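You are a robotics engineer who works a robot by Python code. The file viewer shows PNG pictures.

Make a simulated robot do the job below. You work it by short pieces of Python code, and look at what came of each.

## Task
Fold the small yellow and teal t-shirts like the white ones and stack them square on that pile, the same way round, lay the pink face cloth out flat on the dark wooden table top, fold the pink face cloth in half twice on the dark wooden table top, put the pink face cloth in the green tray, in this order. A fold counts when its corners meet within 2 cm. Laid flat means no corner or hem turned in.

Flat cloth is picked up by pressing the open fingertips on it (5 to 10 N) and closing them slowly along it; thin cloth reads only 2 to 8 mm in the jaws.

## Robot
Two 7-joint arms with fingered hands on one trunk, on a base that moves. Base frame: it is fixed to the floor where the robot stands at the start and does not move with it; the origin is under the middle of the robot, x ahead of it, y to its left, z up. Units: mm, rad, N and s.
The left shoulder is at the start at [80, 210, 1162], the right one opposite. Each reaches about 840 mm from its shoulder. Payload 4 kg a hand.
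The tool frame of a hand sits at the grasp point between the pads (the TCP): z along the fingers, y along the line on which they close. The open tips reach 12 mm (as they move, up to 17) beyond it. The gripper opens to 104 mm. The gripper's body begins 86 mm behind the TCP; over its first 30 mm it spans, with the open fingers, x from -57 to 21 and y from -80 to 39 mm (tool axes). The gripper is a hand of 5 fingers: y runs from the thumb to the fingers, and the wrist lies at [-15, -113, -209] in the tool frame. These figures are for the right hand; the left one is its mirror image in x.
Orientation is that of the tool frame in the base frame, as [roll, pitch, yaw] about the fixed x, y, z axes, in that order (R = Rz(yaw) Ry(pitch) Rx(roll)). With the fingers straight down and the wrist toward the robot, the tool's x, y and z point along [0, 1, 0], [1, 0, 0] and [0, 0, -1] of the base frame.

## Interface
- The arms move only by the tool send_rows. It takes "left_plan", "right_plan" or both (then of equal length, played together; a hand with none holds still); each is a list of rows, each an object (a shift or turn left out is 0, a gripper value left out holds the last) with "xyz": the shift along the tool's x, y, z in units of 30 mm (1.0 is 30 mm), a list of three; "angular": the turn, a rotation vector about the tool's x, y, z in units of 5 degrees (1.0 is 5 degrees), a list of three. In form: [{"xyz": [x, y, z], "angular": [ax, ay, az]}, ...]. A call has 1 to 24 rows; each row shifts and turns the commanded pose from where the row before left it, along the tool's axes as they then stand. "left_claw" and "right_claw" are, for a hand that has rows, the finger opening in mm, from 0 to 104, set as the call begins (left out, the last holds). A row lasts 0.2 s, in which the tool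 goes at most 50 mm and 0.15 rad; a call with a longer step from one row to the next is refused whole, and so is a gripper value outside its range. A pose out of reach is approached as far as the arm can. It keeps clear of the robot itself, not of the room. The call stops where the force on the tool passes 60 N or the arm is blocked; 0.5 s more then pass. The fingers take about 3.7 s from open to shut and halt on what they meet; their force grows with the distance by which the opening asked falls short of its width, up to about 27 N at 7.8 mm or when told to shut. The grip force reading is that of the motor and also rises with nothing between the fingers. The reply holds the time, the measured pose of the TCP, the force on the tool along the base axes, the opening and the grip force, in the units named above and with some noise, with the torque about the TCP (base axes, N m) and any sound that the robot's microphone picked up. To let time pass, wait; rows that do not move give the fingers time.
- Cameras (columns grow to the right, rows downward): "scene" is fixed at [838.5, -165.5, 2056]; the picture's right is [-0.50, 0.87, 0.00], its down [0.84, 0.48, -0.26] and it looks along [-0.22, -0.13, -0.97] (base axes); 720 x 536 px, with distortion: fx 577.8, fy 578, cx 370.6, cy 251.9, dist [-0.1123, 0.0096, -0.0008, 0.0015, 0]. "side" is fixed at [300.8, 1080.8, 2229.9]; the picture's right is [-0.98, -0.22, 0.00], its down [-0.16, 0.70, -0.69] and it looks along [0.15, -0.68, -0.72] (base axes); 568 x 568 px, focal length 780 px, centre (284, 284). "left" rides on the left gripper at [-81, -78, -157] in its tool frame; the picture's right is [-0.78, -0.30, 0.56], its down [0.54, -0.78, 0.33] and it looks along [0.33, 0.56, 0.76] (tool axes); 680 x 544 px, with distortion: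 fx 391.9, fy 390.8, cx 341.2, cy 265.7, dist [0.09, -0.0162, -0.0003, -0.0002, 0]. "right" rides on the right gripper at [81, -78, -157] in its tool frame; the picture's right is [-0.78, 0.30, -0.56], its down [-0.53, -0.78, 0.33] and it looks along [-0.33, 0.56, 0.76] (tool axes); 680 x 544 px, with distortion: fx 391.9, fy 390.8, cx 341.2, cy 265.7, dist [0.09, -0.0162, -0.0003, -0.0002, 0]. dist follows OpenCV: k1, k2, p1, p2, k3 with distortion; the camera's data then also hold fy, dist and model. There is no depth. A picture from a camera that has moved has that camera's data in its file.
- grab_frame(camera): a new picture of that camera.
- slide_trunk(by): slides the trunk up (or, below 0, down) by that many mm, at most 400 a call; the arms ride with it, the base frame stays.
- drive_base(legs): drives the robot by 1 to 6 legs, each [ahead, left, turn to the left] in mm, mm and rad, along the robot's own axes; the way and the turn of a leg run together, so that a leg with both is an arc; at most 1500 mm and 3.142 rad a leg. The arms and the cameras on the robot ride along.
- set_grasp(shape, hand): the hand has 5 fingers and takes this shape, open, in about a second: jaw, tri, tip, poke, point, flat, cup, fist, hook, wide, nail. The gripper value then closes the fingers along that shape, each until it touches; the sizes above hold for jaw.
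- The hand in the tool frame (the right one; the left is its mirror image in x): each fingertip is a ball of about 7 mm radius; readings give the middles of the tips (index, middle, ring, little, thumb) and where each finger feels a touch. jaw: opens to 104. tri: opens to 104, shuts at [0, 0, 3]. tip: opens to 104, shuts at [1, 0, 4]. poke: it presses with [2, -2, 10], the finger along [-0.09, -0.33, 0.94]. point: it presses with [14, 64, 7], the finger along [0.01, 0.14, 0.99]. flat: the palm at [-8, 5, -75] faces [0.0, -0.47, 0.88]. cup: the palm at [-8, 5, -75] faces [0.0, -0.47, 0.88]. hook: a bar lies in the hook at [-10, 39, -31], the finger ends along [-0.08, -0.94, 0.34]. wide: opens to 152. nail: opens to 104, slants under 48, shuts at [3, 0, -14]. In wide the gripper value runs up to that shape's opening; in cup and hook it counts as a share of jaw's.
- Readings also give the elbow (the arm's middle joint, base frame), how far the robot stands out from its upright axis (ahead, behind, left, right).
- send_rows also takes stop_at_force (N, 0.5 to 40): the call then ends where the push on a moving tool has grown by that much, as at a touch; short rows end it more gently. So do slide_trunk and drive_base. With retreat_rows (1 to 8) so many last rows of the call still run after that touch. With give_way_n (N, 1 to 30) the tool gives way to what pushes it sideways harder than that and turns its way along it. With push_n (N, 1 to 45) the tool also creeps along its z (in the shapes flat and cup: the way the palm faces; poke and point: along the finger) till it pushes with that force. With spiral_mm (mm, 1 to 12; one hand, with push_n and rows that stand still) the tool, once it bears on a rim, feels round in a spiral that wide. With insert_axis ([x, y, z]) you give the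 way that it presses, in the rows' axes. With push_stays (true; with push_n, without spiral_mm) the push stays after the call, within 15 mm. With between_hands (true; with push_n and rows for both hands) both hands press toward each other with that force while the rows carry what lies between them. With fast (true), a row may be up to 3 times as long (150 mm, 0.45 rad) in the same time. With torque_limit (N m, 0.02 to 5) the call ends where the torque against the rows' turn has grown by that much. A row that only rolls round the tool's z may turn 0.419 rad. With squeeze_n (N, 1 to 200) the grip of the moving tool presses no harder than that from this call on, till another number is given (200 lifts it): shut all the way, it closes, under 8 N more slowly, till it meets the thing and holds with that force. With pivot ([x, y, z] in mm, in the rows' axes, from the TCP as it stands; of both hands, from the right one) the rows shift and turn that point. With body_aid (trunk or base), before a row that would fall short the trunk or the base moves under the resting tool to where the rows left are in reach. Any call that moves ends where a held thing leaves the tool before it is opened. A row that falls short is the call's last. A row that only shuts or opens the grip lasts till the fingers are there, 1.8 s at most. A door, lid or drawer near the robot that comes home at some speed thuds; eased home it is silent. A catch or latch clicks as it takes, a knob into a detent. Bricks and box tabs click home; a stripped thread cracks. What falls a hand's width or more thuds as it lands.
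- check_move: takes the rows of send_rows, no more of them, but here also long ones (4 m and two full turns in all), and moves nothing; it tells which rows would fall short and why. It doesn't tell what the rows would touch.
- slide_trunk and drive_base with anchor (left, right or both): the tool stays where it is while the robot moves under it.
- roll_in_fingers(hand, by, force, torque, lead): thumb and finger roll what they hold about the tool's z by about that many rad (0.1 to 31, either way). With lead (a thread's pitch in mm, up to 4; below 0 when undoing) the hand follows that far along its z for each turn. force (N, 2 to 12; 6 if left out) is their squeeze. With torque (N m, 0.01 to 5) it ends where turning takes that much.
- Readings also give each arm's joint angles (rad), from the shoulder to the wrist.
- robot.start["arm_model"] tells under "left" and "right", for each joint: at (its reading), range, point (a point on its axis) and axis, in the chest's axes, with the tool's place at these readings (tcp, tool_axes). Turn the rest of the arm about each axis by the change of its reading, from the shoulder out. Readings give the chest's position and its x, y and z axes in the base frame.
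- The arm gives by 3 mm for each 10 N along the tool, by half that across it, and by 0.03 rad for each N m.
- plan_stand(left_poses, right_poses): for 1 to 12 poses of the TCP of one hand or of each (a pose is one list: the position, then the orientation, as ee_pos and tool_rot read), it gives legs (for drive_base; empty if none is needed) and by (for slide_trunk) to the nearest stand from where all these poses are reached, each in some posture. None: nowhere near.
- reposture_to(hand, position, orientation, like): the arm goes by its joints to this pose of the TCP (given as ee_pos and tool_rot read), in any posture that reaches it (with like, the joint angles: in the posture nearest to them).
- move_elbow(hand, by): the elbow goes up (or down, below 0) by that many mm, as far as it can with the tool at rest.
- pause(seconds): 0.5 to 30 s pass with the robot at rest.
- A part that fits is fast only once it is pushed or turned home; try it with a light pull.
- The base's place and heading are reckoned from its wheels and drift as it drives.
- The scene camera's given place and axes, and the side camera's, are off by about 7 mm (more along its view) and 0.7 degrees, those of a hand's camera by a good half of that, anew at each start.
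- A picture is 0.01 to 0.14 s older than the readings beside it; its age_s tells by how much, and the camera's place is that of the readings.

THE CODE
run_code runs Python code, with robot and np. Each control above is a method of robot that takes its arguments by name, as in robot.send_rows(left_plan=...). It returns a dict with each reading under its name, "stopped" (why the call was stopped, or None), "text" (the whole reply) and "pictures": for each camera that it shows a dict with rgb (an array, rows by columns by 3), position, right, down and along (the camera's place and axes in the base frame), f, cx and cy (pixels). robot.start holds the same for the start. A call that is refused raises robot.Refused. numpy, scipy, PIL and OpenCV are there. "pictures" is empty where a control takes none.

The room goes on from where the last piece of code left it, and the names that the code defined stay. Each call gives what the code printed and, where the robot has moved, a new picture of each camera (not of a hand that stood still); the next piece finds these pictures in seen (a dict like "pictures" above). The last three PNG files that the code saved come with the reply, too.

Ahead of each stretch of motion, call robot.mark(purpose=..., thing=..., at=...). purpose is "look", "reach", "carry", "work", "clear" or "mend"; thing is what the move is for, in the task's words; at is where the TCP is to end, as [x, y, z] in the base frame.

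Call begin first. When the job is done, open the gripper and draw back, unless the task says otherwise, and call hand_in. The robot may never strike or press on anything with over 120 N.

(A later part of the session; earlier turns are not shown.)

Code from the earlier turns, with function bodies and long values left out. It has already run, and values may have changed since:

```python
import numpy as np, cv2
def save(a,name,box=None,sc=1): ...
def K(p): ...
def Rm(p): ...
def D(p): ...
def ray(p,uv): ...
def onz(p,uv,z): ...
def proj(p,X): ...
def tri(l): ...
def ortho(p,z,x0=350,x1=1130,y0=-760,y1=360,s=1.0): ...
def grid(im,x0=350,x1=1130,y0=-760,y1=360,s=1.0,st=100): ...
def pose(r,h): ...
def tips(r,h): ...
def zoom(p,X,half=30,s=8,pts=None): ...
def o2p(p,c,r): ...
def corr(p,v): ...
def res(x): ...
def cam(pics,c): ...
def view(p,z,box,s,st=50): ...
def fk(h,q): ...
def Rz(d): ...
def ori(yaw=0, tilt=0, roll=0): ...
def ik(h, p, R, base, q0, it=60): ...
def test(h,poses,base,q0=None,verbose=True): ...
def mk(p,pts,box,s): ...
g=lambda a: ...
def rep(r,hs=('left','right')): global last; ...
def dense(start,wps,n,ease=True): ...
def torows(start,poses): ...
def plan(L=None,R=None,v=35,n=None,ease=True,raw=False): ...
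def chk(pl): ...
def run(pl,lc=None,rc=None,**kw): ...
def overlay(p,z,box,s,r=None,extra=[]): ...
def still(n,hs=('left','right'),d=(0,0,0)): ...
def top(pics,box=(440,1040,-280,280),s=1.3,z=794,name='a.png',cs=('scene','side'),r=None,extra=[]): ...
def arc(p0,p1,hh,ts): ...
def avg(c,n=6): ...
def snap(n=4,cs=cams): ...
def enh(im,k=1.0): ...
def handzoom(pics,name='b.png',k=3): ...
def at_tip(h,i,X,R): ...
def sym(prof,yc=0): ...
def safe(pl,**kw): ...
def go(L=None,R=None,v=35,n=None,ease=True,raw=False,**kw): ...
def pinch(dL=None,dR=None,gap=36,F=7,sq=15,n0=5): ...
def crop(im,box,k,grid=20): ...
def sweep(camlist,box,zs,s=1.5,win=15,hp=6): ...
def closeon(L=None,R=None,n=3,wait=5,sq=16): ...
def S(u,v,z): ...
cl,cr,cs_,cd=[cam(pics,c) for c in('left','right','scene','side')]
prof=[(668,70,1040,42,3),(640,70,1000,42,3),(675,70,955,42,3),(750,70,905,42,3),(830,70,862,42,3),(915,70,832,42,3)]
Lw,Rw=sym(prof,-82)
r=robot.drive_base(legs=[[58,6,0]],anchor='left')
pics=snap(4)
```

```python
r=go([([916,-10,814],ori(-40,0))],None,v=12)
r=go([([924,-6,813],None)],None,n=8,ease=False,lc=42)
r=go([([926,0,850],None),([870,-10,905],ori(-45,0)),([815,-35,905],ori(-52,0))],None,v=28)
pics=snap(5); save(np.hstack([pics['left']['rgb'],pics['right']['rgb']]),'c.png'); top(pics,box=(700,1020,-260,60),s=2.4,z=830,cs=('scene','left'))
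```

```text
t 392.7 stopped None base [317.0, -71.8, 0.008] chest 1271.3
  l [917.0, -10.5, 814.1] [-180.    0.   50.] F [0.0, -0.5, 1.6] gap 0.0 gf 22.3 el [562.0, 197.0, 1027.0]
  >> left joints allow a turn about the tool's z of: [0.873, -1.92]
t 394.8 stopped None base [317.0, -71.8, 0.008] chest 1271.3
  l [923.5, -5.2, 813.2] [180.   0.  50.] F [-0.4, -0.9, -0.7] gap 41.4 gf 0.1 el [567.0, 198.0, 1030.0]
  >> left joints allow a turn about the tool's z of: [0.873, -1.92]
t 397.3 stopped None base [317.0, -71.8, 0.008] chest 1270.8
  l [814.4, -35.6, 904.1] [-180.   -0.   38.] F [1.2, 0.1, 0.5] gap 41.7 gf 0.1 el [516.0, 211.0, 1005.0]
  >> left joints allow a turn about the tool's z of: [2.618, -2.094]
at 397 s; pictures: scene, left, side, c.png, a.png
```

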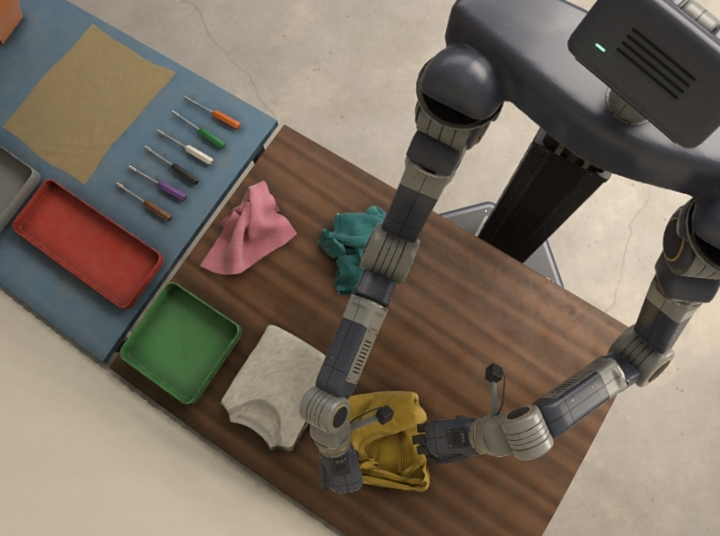

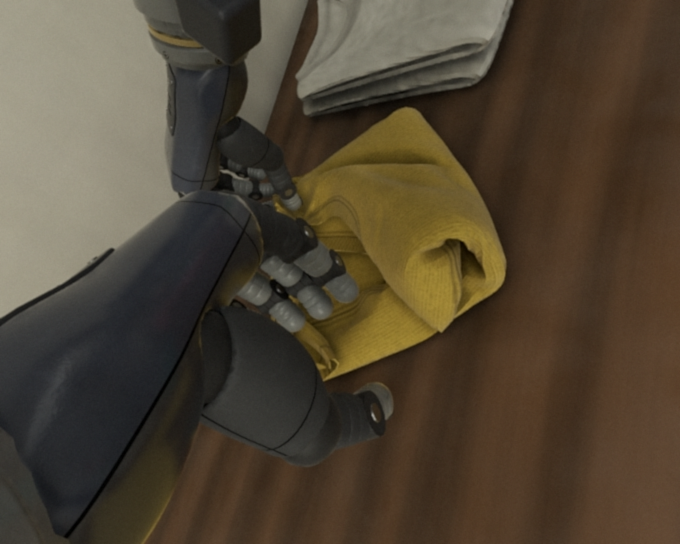

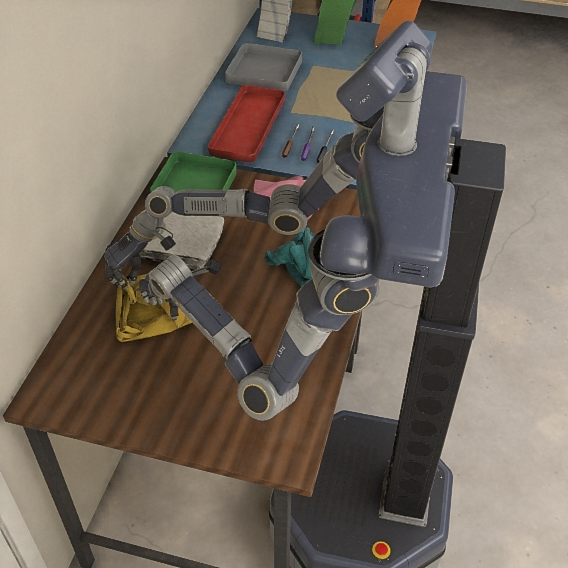

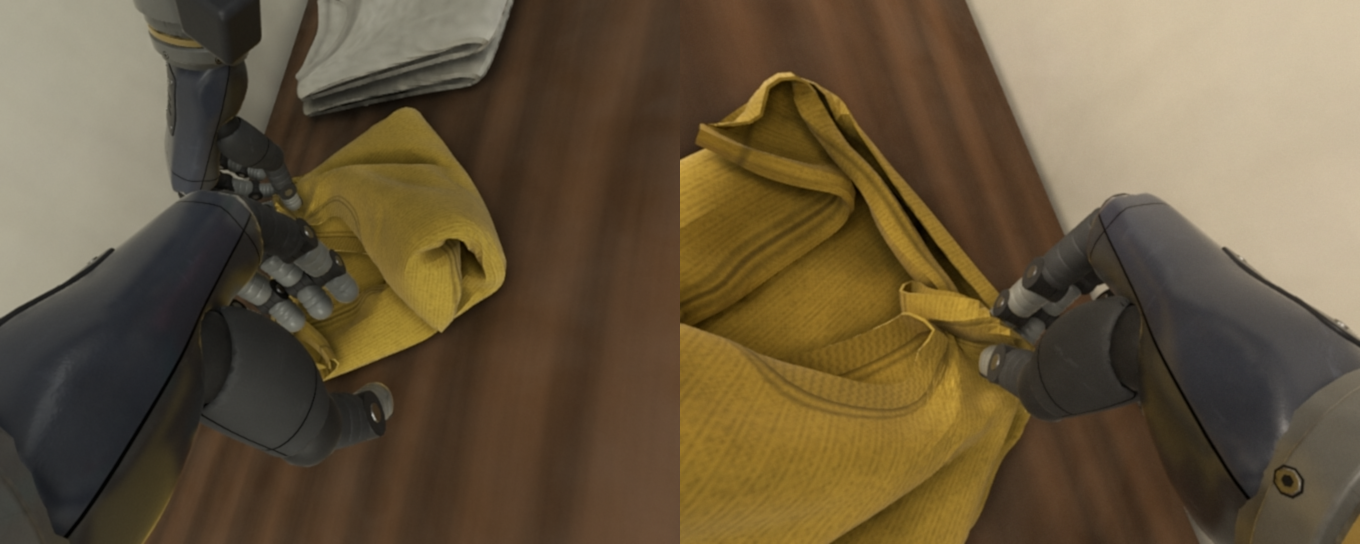

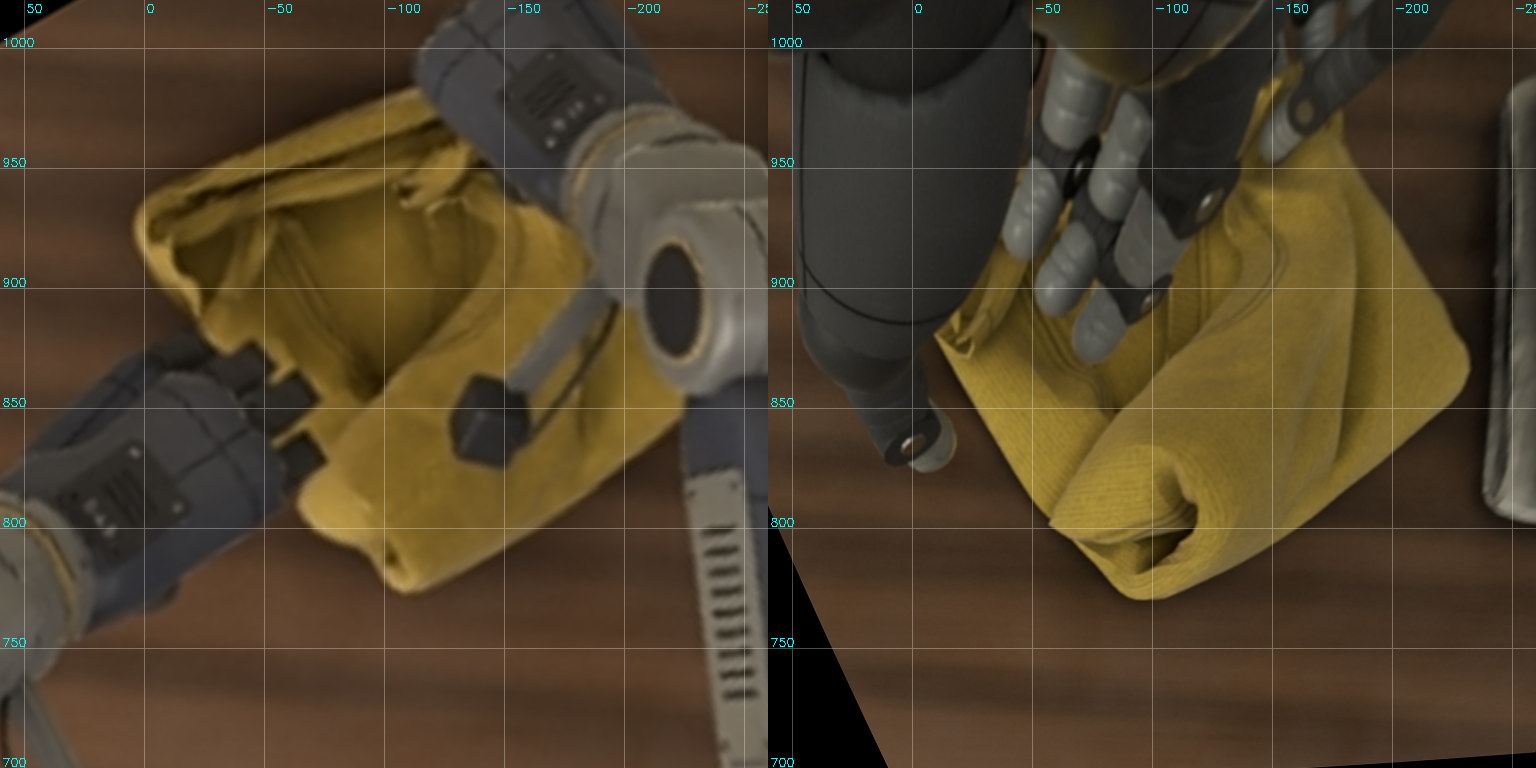

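```python
save(np.hstack([crop(pics['left']['rgb'],(370,190,530,350),5.5),crop(pics['scene']['rgb'],(380,375,460,455),11,10)]),'a.png')
save(crop(pics['side']['rgb'],(110,260,220,350),9,10),'b.png')
cl,cr,cs_,cd=[cam(pics,c) for c in('left','right','scene','side')]
```

```text
at 397 s; pictures: a.png, b.png
```

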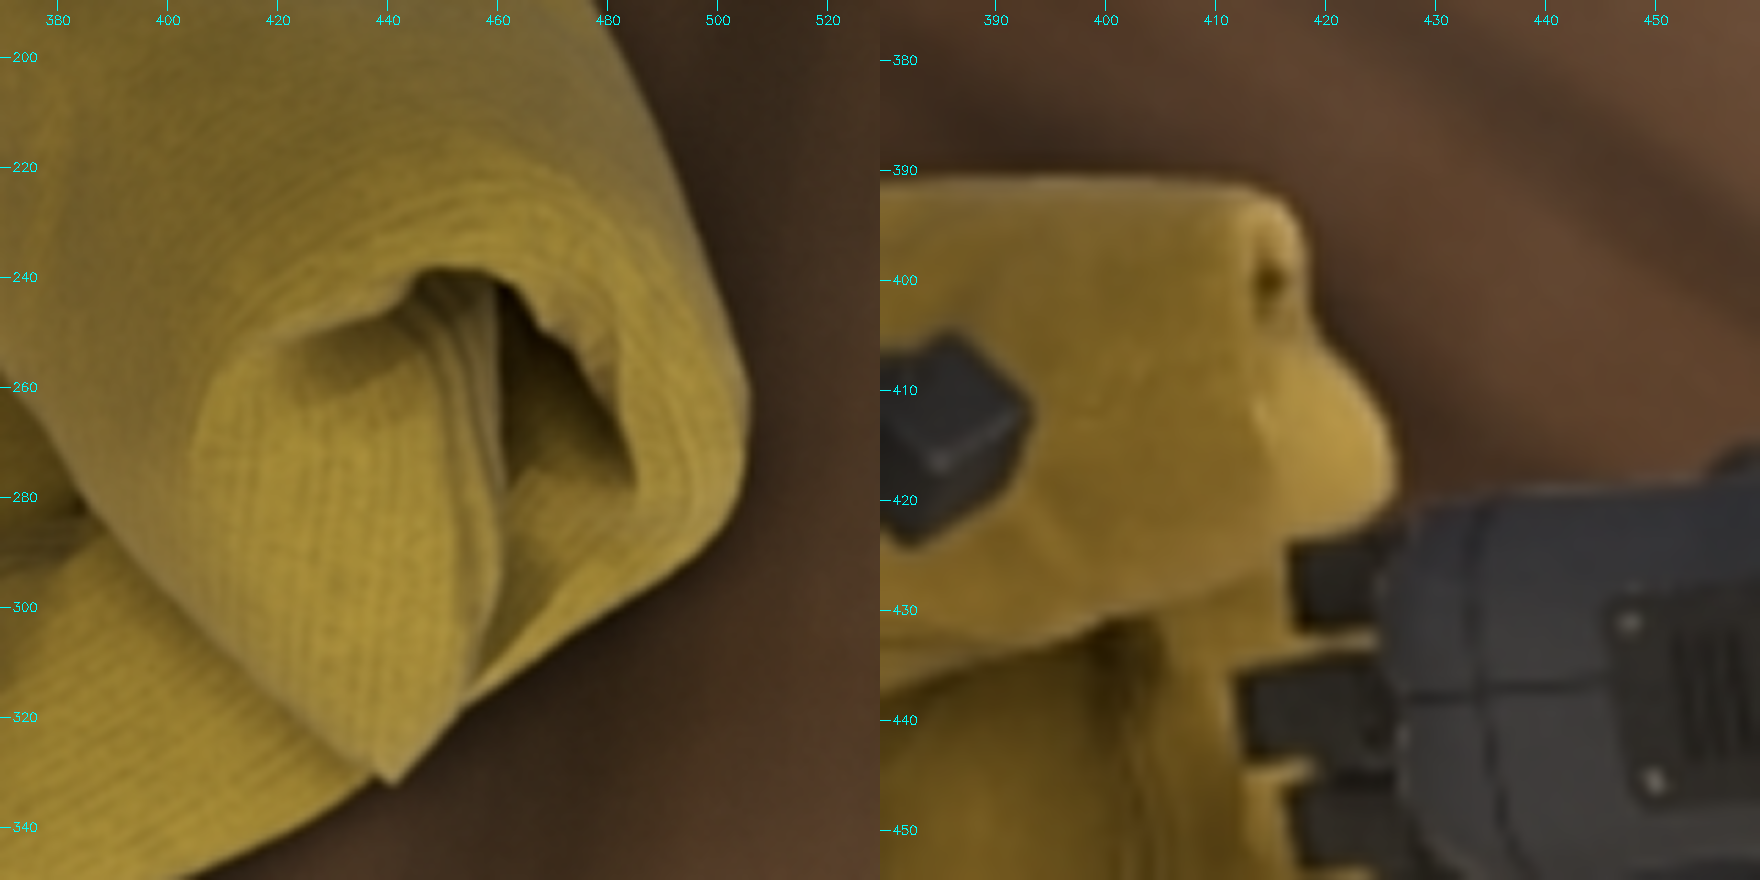

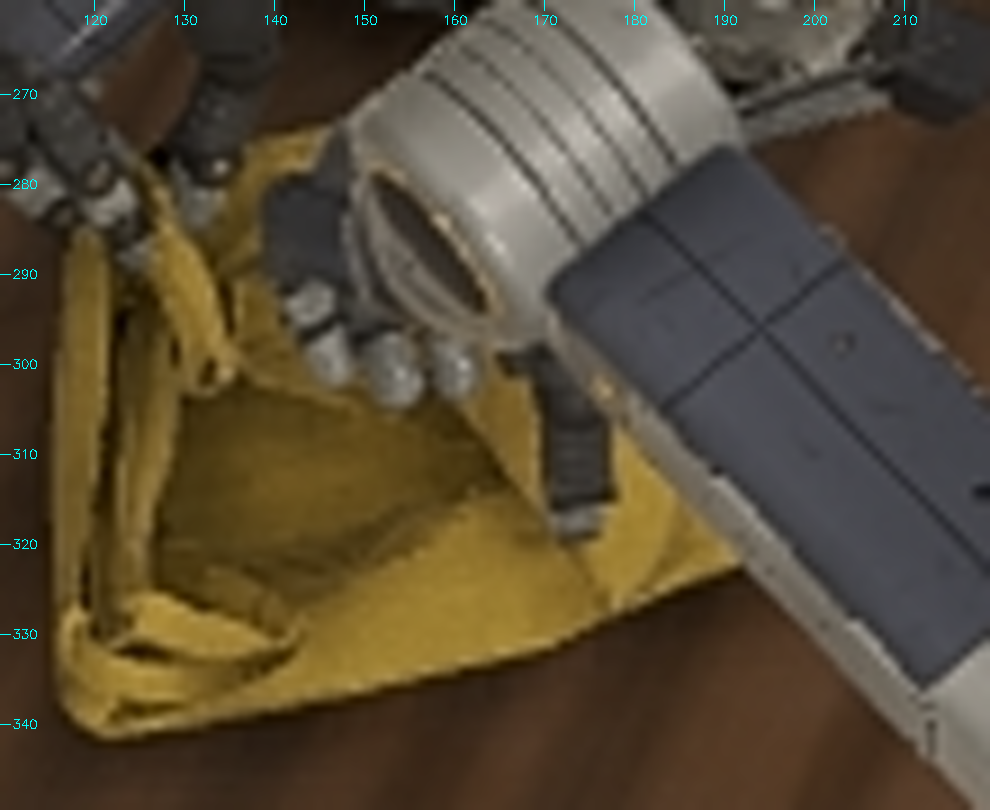

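```python
print('corner',tri([(cl,(441,332)),(cs_,(426,418)),(cd,(177,327))]))
print('mouth top',tri([(cl,(450,238)),(cs_,(414,404))]))
print('hole',tri([(cl,(484,276)),(cs_,(415,397))]))
for uv in [(405,272),(412,300),(422,252)]:
    print(uv,[ (z,onz(cl,uv,z).round(0)[:2].tolist(),proj(cs_,onz(cl,uv,z))[0].round(0).tolist()) for z in(820,830,840,850,860)])
box=(760,900,-170,-30);s=2
Z,C=sweep([cl,cs_],box,np.arange(795,875,1.5),s,win=12,hp=4)
for x in range(880,769,-10):
    print(x,' '.join(('%4d'%Z[int((box[1]-x)*s),int((box[3]-y)*s)] if C[int((box[1]-x)*s),int((box[3]-y)*s)]>.6 else '   .') for y in range(-40,-161,-10)))
print('    '+' '.join('%4d'%y for y in range(-40,-161,-10)))
```

```text
corner (array([809.4, -61.3, 808.8]), [1.9, 3.2, 1.5])
mouth top (array([ 794.6, -104.2,  862.6]), [2.4, 2.4])
hole (array([ 783.9, -102. ,  814.8]), [4.1, 4.1])
(405, 272) [(820, [840.0, -96.0], [405.0, 424.0]), (830, [834.0, -93.0], [408.0, 423.0]), (840, [829.0, -91.0], [411.0, 421.0]), (850, [823.0, -88.0], [413.0, 419.0]), (860, [818.0, -85.0], [416.0, 418.0])]
(412, 300) [(820, [830.0, -77.0], [416.0, 425.0]), (830, [825.0, -75.0], [418.0, 423.0]), (840, [820.0, -72.0], [420.0, 422.0]), (850, [815.0, -70.0], [423.0, 420.0]), (860, [810.0, -68.0], [426.0, 418.0])]
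(422, 252) [(820, [830.0, -112.0], [401.0, 416.0]), (830, [825.0, -109.0], [404.0, 415.0]), (840, [820.0, -105.0], [407.0, 413.0]), (850, [815.0, -101.0], [410.0, 412.0]), (860, [809.0, -98.0], [413.0, 411.0])]
880    .    .  808    .    .  804    .  835  844  846    .    .    .
870    .    .    .    .    .    .  837  838  841    .    .    .    .
860    .    .    .    .    .    .  843  840    .    .    .    .    .
850    .    .    .    .    .    .  846  849    .    .    .    .  819
840    .    .    .    .    .  846  843    .    .    .    .    .  841
830    .    .    .    .    .  853    .    .    .    .    .    .    .
820  831    .    .  843  865  865    .    .    .    .    .    .    .
810    .    .    .  814    .  865    .    .    .    .    .  874    .
800    .    .  814  816    .    .    .    .    .    .  849  852    .
790    .  795  819  814    .  798    .    .    .  841  847  859  858
780  795  795  795    .  801  799    .  829  840  841  847  873  871
770    .  796  796  798    .  804    .  826  840  841  825  874  796
     -40  -50  -60  -70  -80  -90 -100 -110 -120 -130 -140 -150 -160
at 397 s; pictures: none, as the robot has not moved
```

```python
Lw=[([818,-62,888],ori(-22,0)),([821,-75,858],ori(-6,0)),([821,-76,826],ori(-5,0))]
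Rw=[([971,-145,830],ori(70,3))]
robot.mark(purpose='mend',thing='yellow t-shirt left shoulder',at=[821,-76,826])
r=go(Lw,Rw,v=24)
pics=snap(3); save(np.hstack([pics['left']['rgb'],pics['right']['rgb']]),'c.png'); handzoom(pics)
```

```text
t 400.2 stopped None base [317.0, -71.8, 0.008] chest 1270.8
  l [821.9, -76.7, 826.7] [-180.    0.   85.] F [-0.6, 1.8, 0.1] gap 41.7 gf 0.0 el [500.0, 161.0, 990.0]
  r [970.7, -145.4, 829.8] [177.  -0. 160.] F [1.4, 0.5, -0.8] gap 0.0 gf 22.0 el [647.0, -282.0, 1101.0]
  >> left joints allow a turn about the tool's z of: [2.443, -1.92] | right joints allow a turn about the tool's z of: [2.269, 0.0]
at 400 s; pictures: scene, right, left, side, c.png, b.png
```

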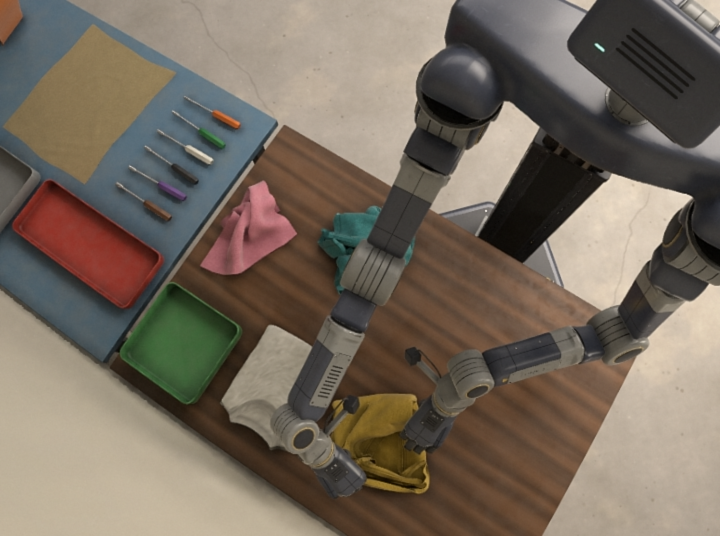

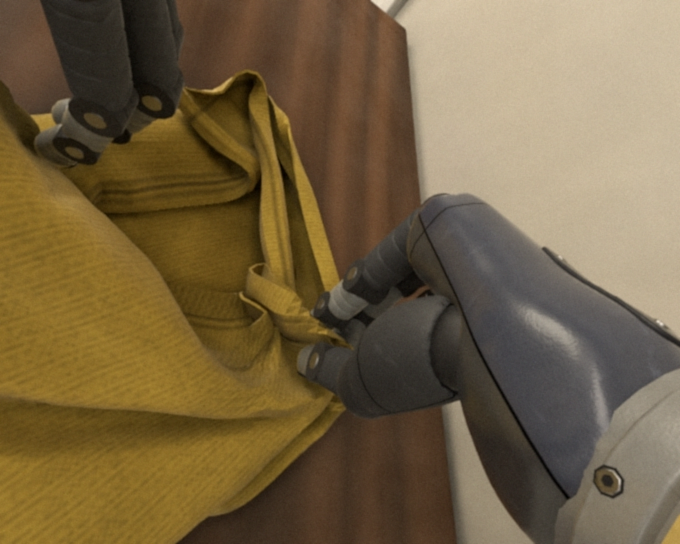

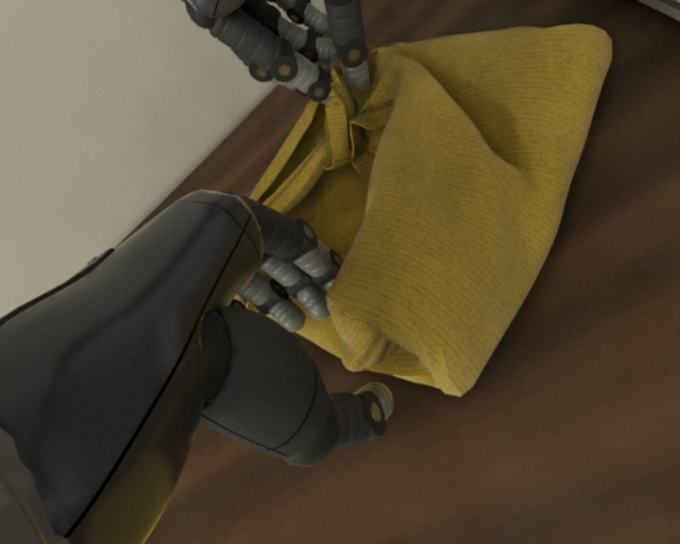

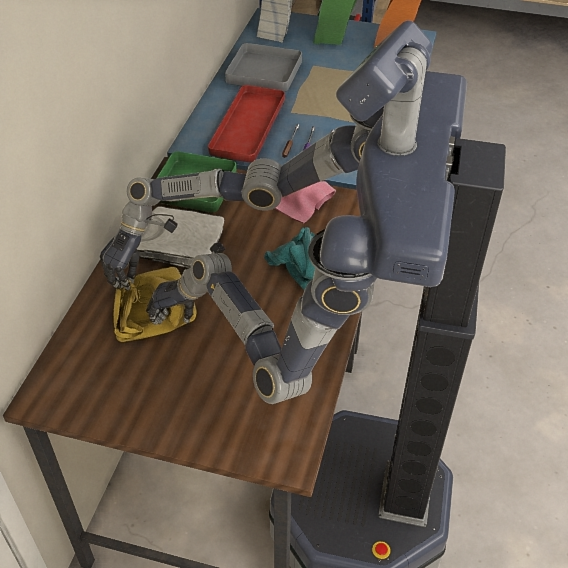

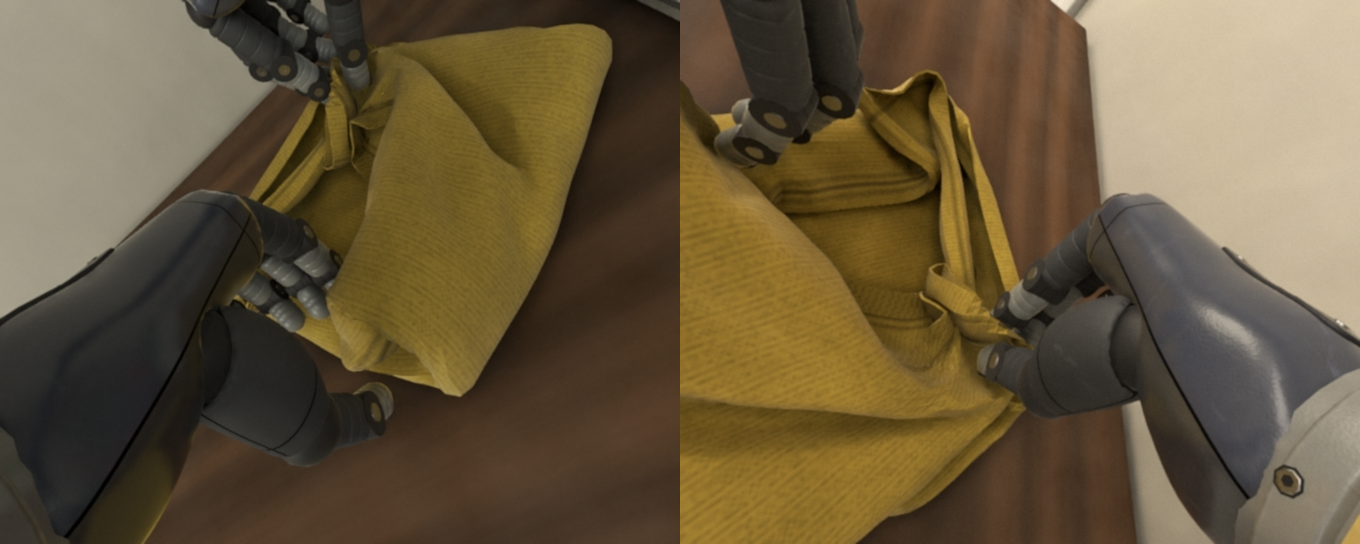

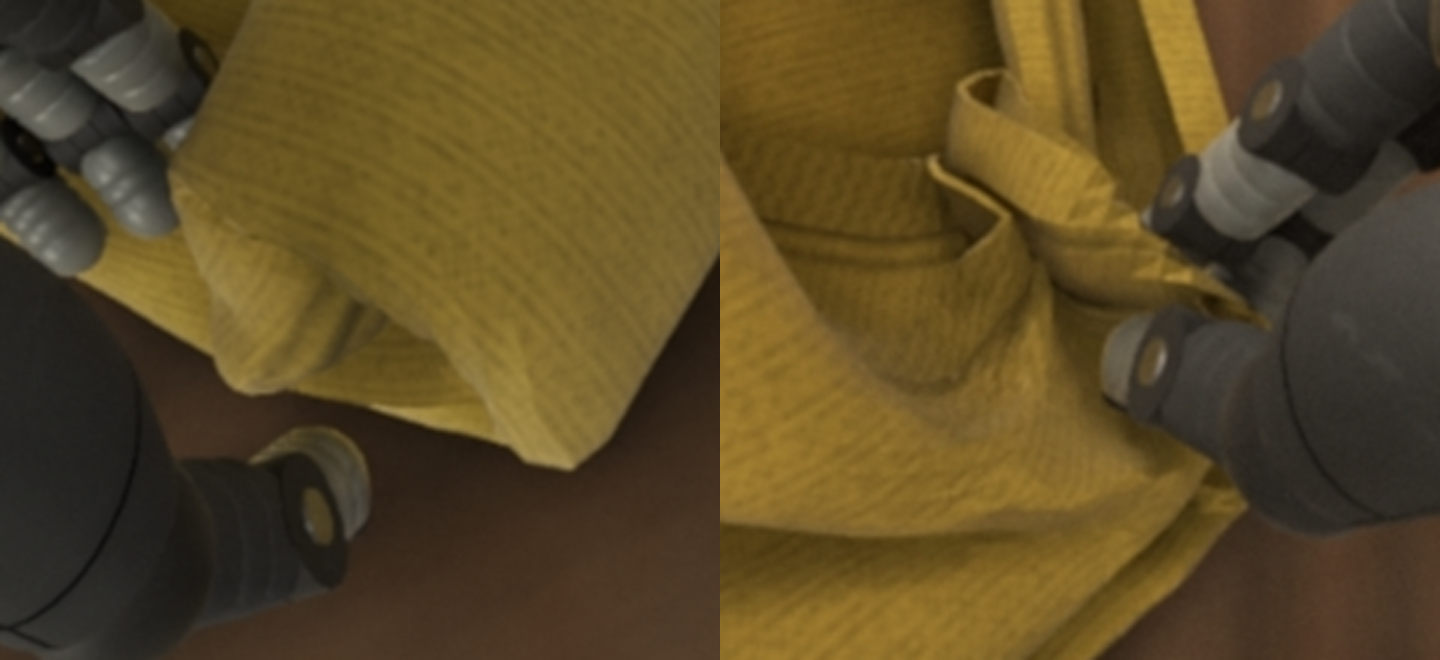

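```python
cl=cam(pics,'left')
print([ (z,onz(cl,(350,370),z).round(0).tolist()) for z in(805,812,820)],[ (z,onz(cl,(328,298),z).round(0).tolist()) for z in(830,840,850,860)])
r=closeon(L=(13,-7,-3),n=6,wait=4,sq=22)
pics=snap(3); handzoom(pics)
p,_=pose(r,'left')
r=go([(p+[14,8,20],ori(-5,6)),(p+[35,25,40],ori(-5,14))],None,v=18)
pics=snap(3); save(np.hstack([pics['left']['rgb'],pics['right']['rgb']]),'c.png')
```

```text
[(805, [819.0, -60.0, 805.0]), (812, [816.0, -63.0, 812.0]), (820, [813.0, -67.0, 820.0])] [(830, [847.0, -77.0, 830.0]), (840, [840.0, -82.0, 840.0]), (850, [833.0, -86.0, 850.0]), (860, [826.0, -91.0, 860.0])]
t 402.5 stopped None base [317.0, -71.8, 0.008] chest 1270.8
  l [835.1, -83.5, 823.7] [-180.    0.   85.] F [-0.7, 0.6, 0.3] gap 0.0 gf 22.3 el [515.0, 158.0, 995.0]
  >> left_mean force: [-0.75, 0.73, 0.3] | right_mean force: [2.01, 0.11, -0.25] | left joints allow a turn about the tool's z of: [2.269, -1.745]
left tips y [4.5, 4.4, 0.7, 2.0, -9.7]
t 404.0 stopped None base [317.0, -71.8, 0.008] chest 1271.6
  l [869.4, -58.8, 864.2] [166.  -0.  85.] F [-1.1, -0.9, -1.9] gap 0.0 gf 22.3 el [491.0, 171.0, 988.0]
  >> left joints allow a turn about the tool's z of: [3.142, -2.443]
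at 404 s; pictures: scene, left, side, b.png, c.png
```

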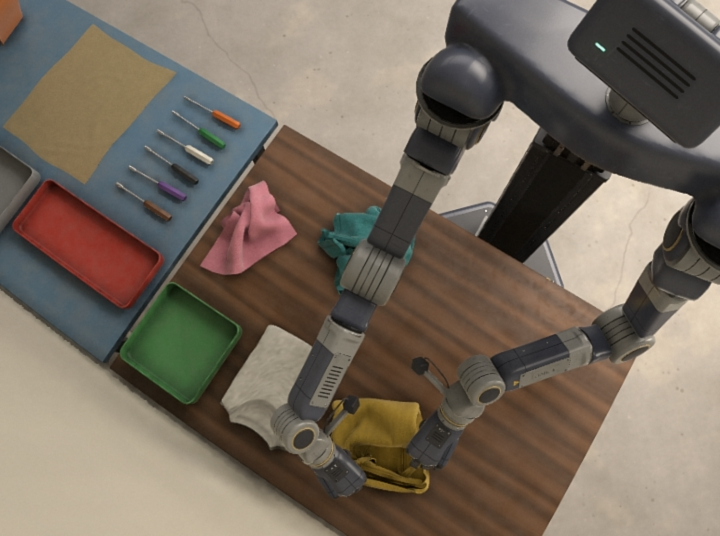

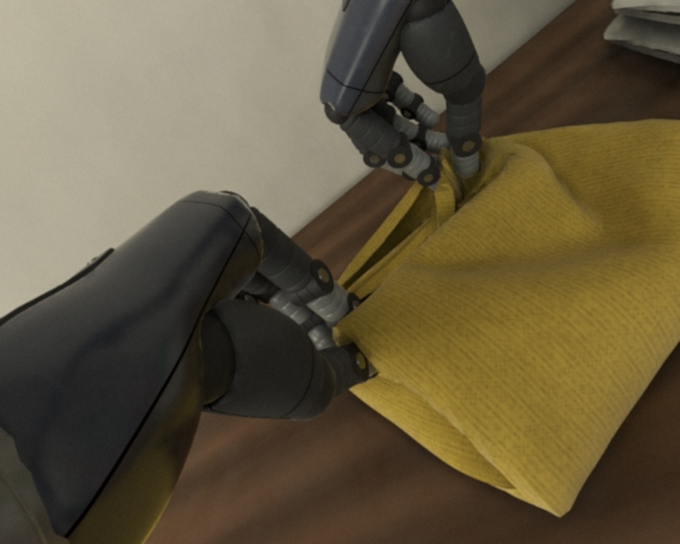

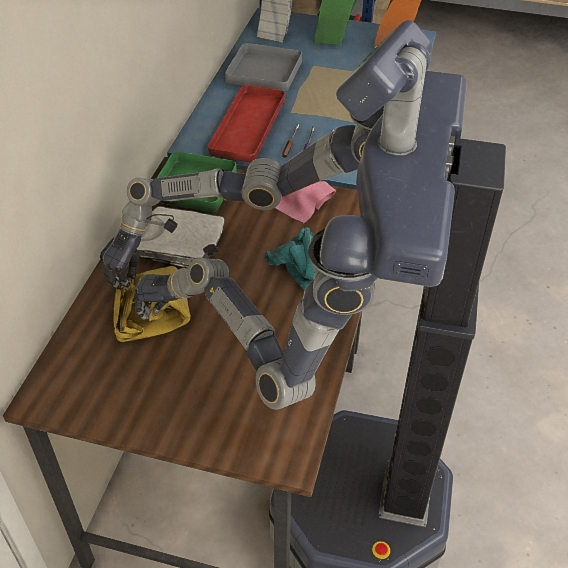

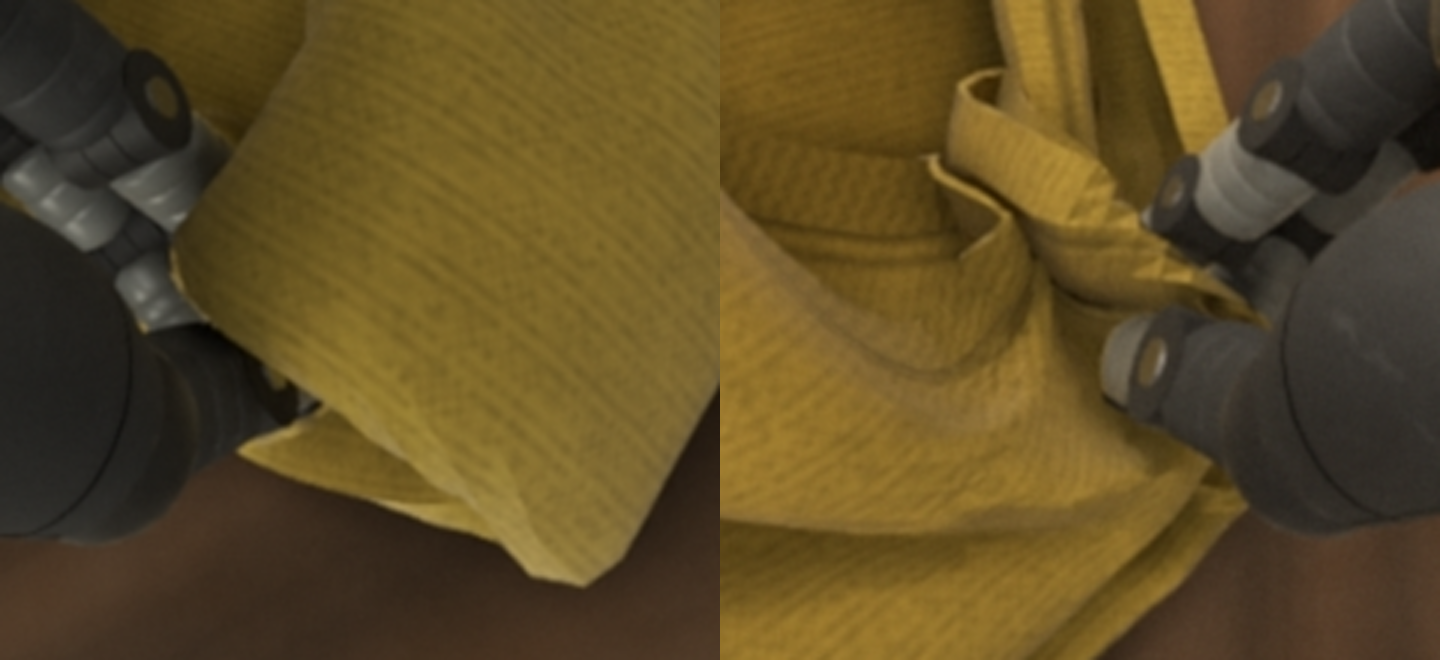

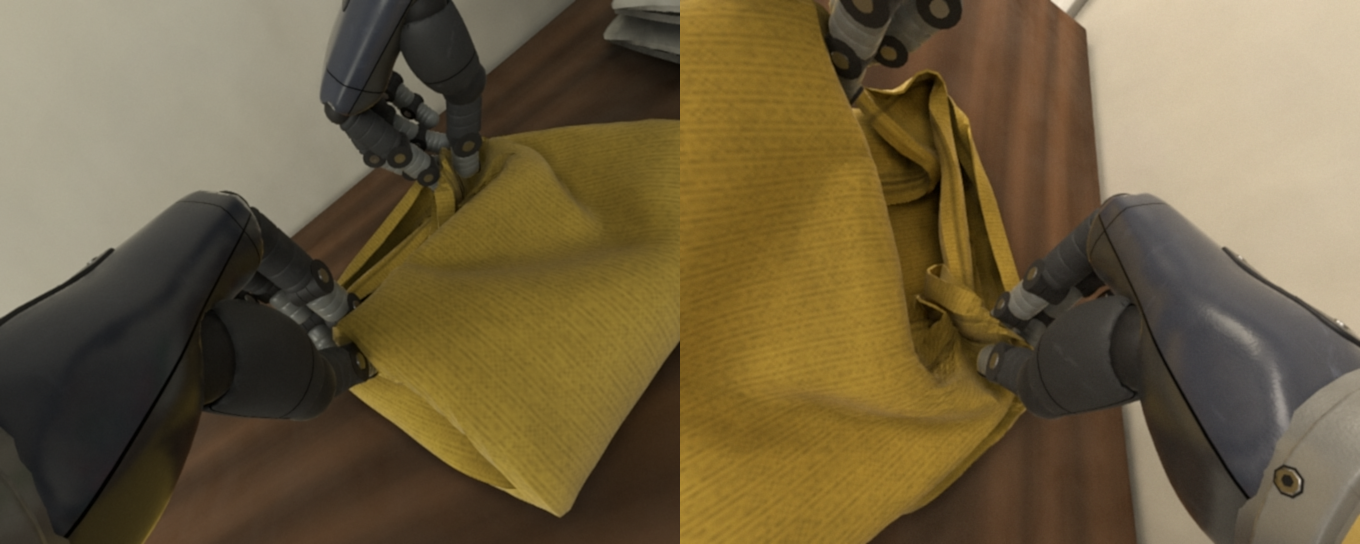

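```python
pics=snap(6)
save(np.hstack([crop(pics['scene']['rgb'],(320,380,450,510),6.5,10),crop(pics['side']['rgb'],(105,255,205,355),8.45,10)]),'a.png')
top(pics,box=(720,1020,-280,40),s=2.4,z=805,name='b.png')
```

```text
at 404 s; pictures: a.png, b.png
```

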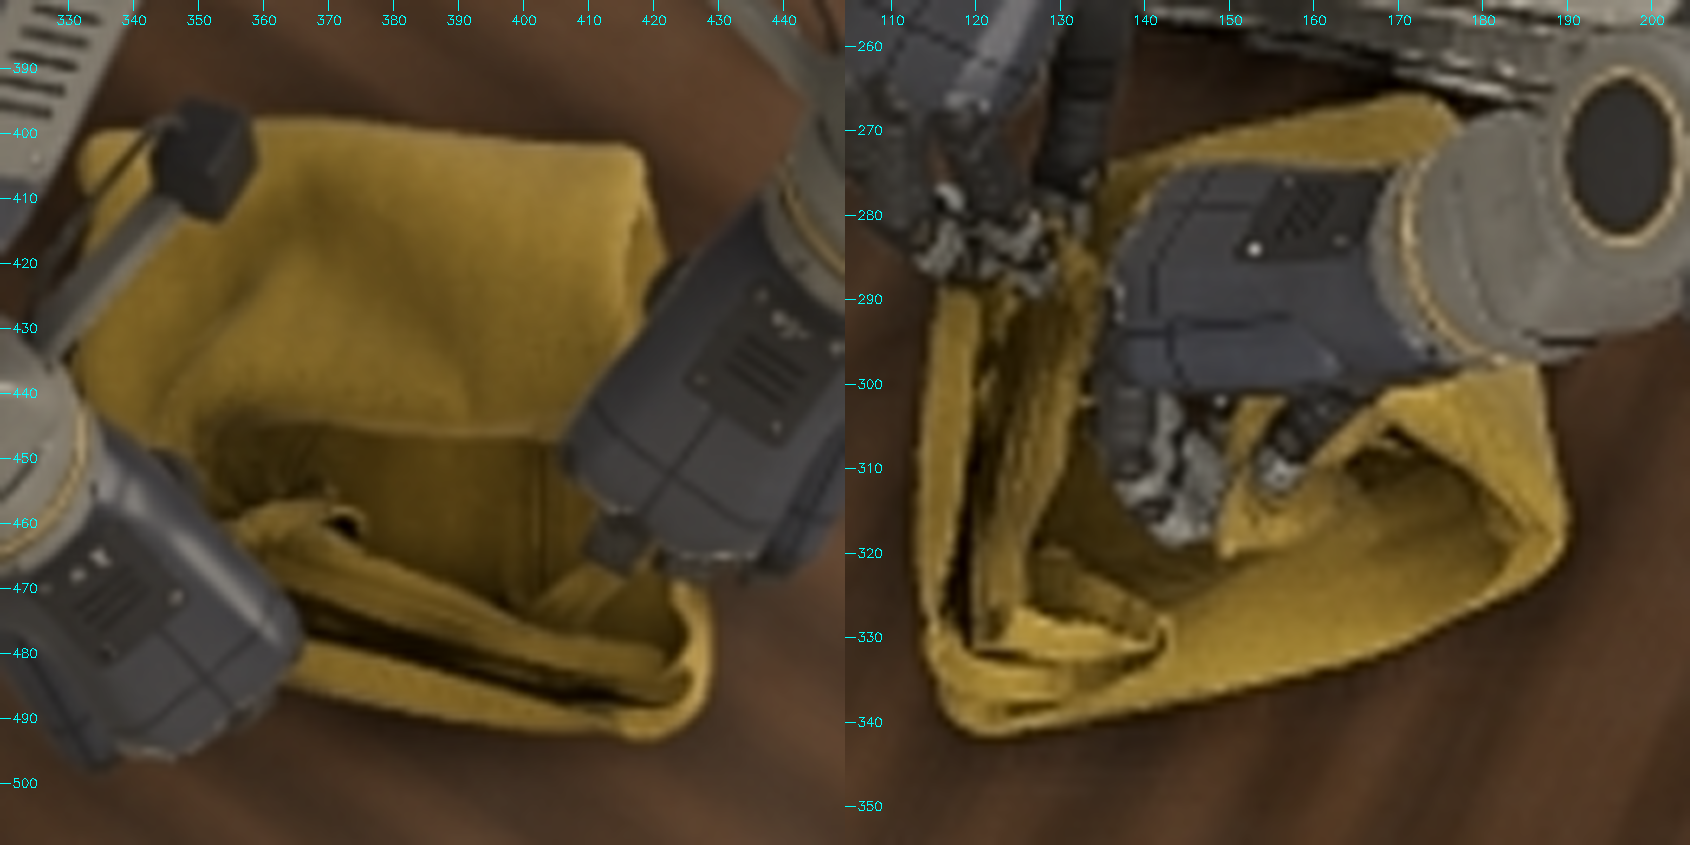

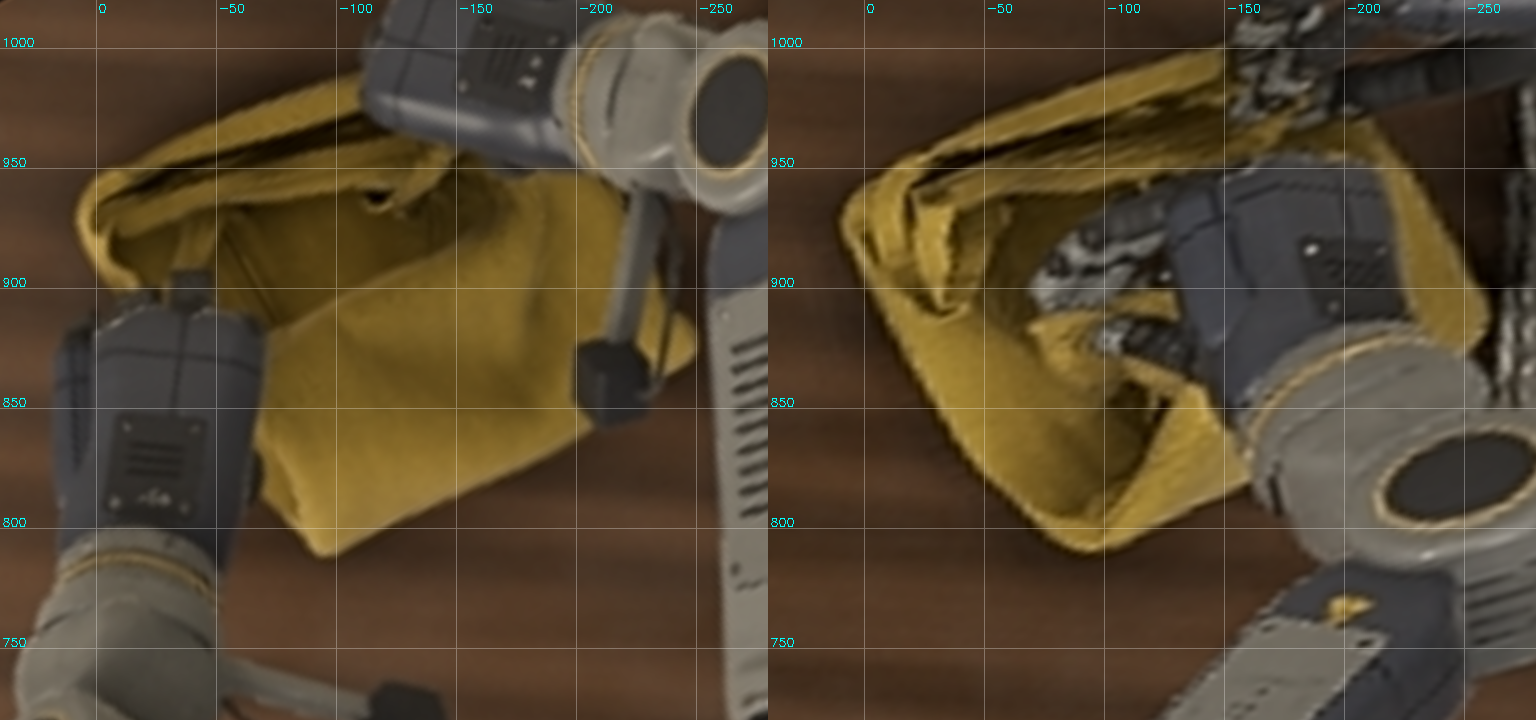

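```python
robot.mark(purpose='mend',thing='yellow t-shirt left shoulder',at=[912,-18,862])
r=go([([892,-36,872],ori(0,32)),([910,-18,866],ori(4,48))],None,v=16)
pics=snap(4); save(np.hstack([pics['left']['rgb'],pics['right']['rgb']]),'c.png')
top(pics,box=(720,1020,-280,40),s=2.4,z=810,name='b.png')
```

```text
t 405.7 stopped None base [317.0, -71.8, 0.008] chest 1271.6
  l [910.2, -18.3, 865.2] [132.   0.  94.] F [-1.1, 0.6, -0.9] gap 0.0 gf 21.6 el [444.0, 164.0, 976.0]
  >> left joints allow a turn about the tool's z of: [0.524, -1.92]
at 406 s; pictures: scene, left, side, c.png, b.png
```

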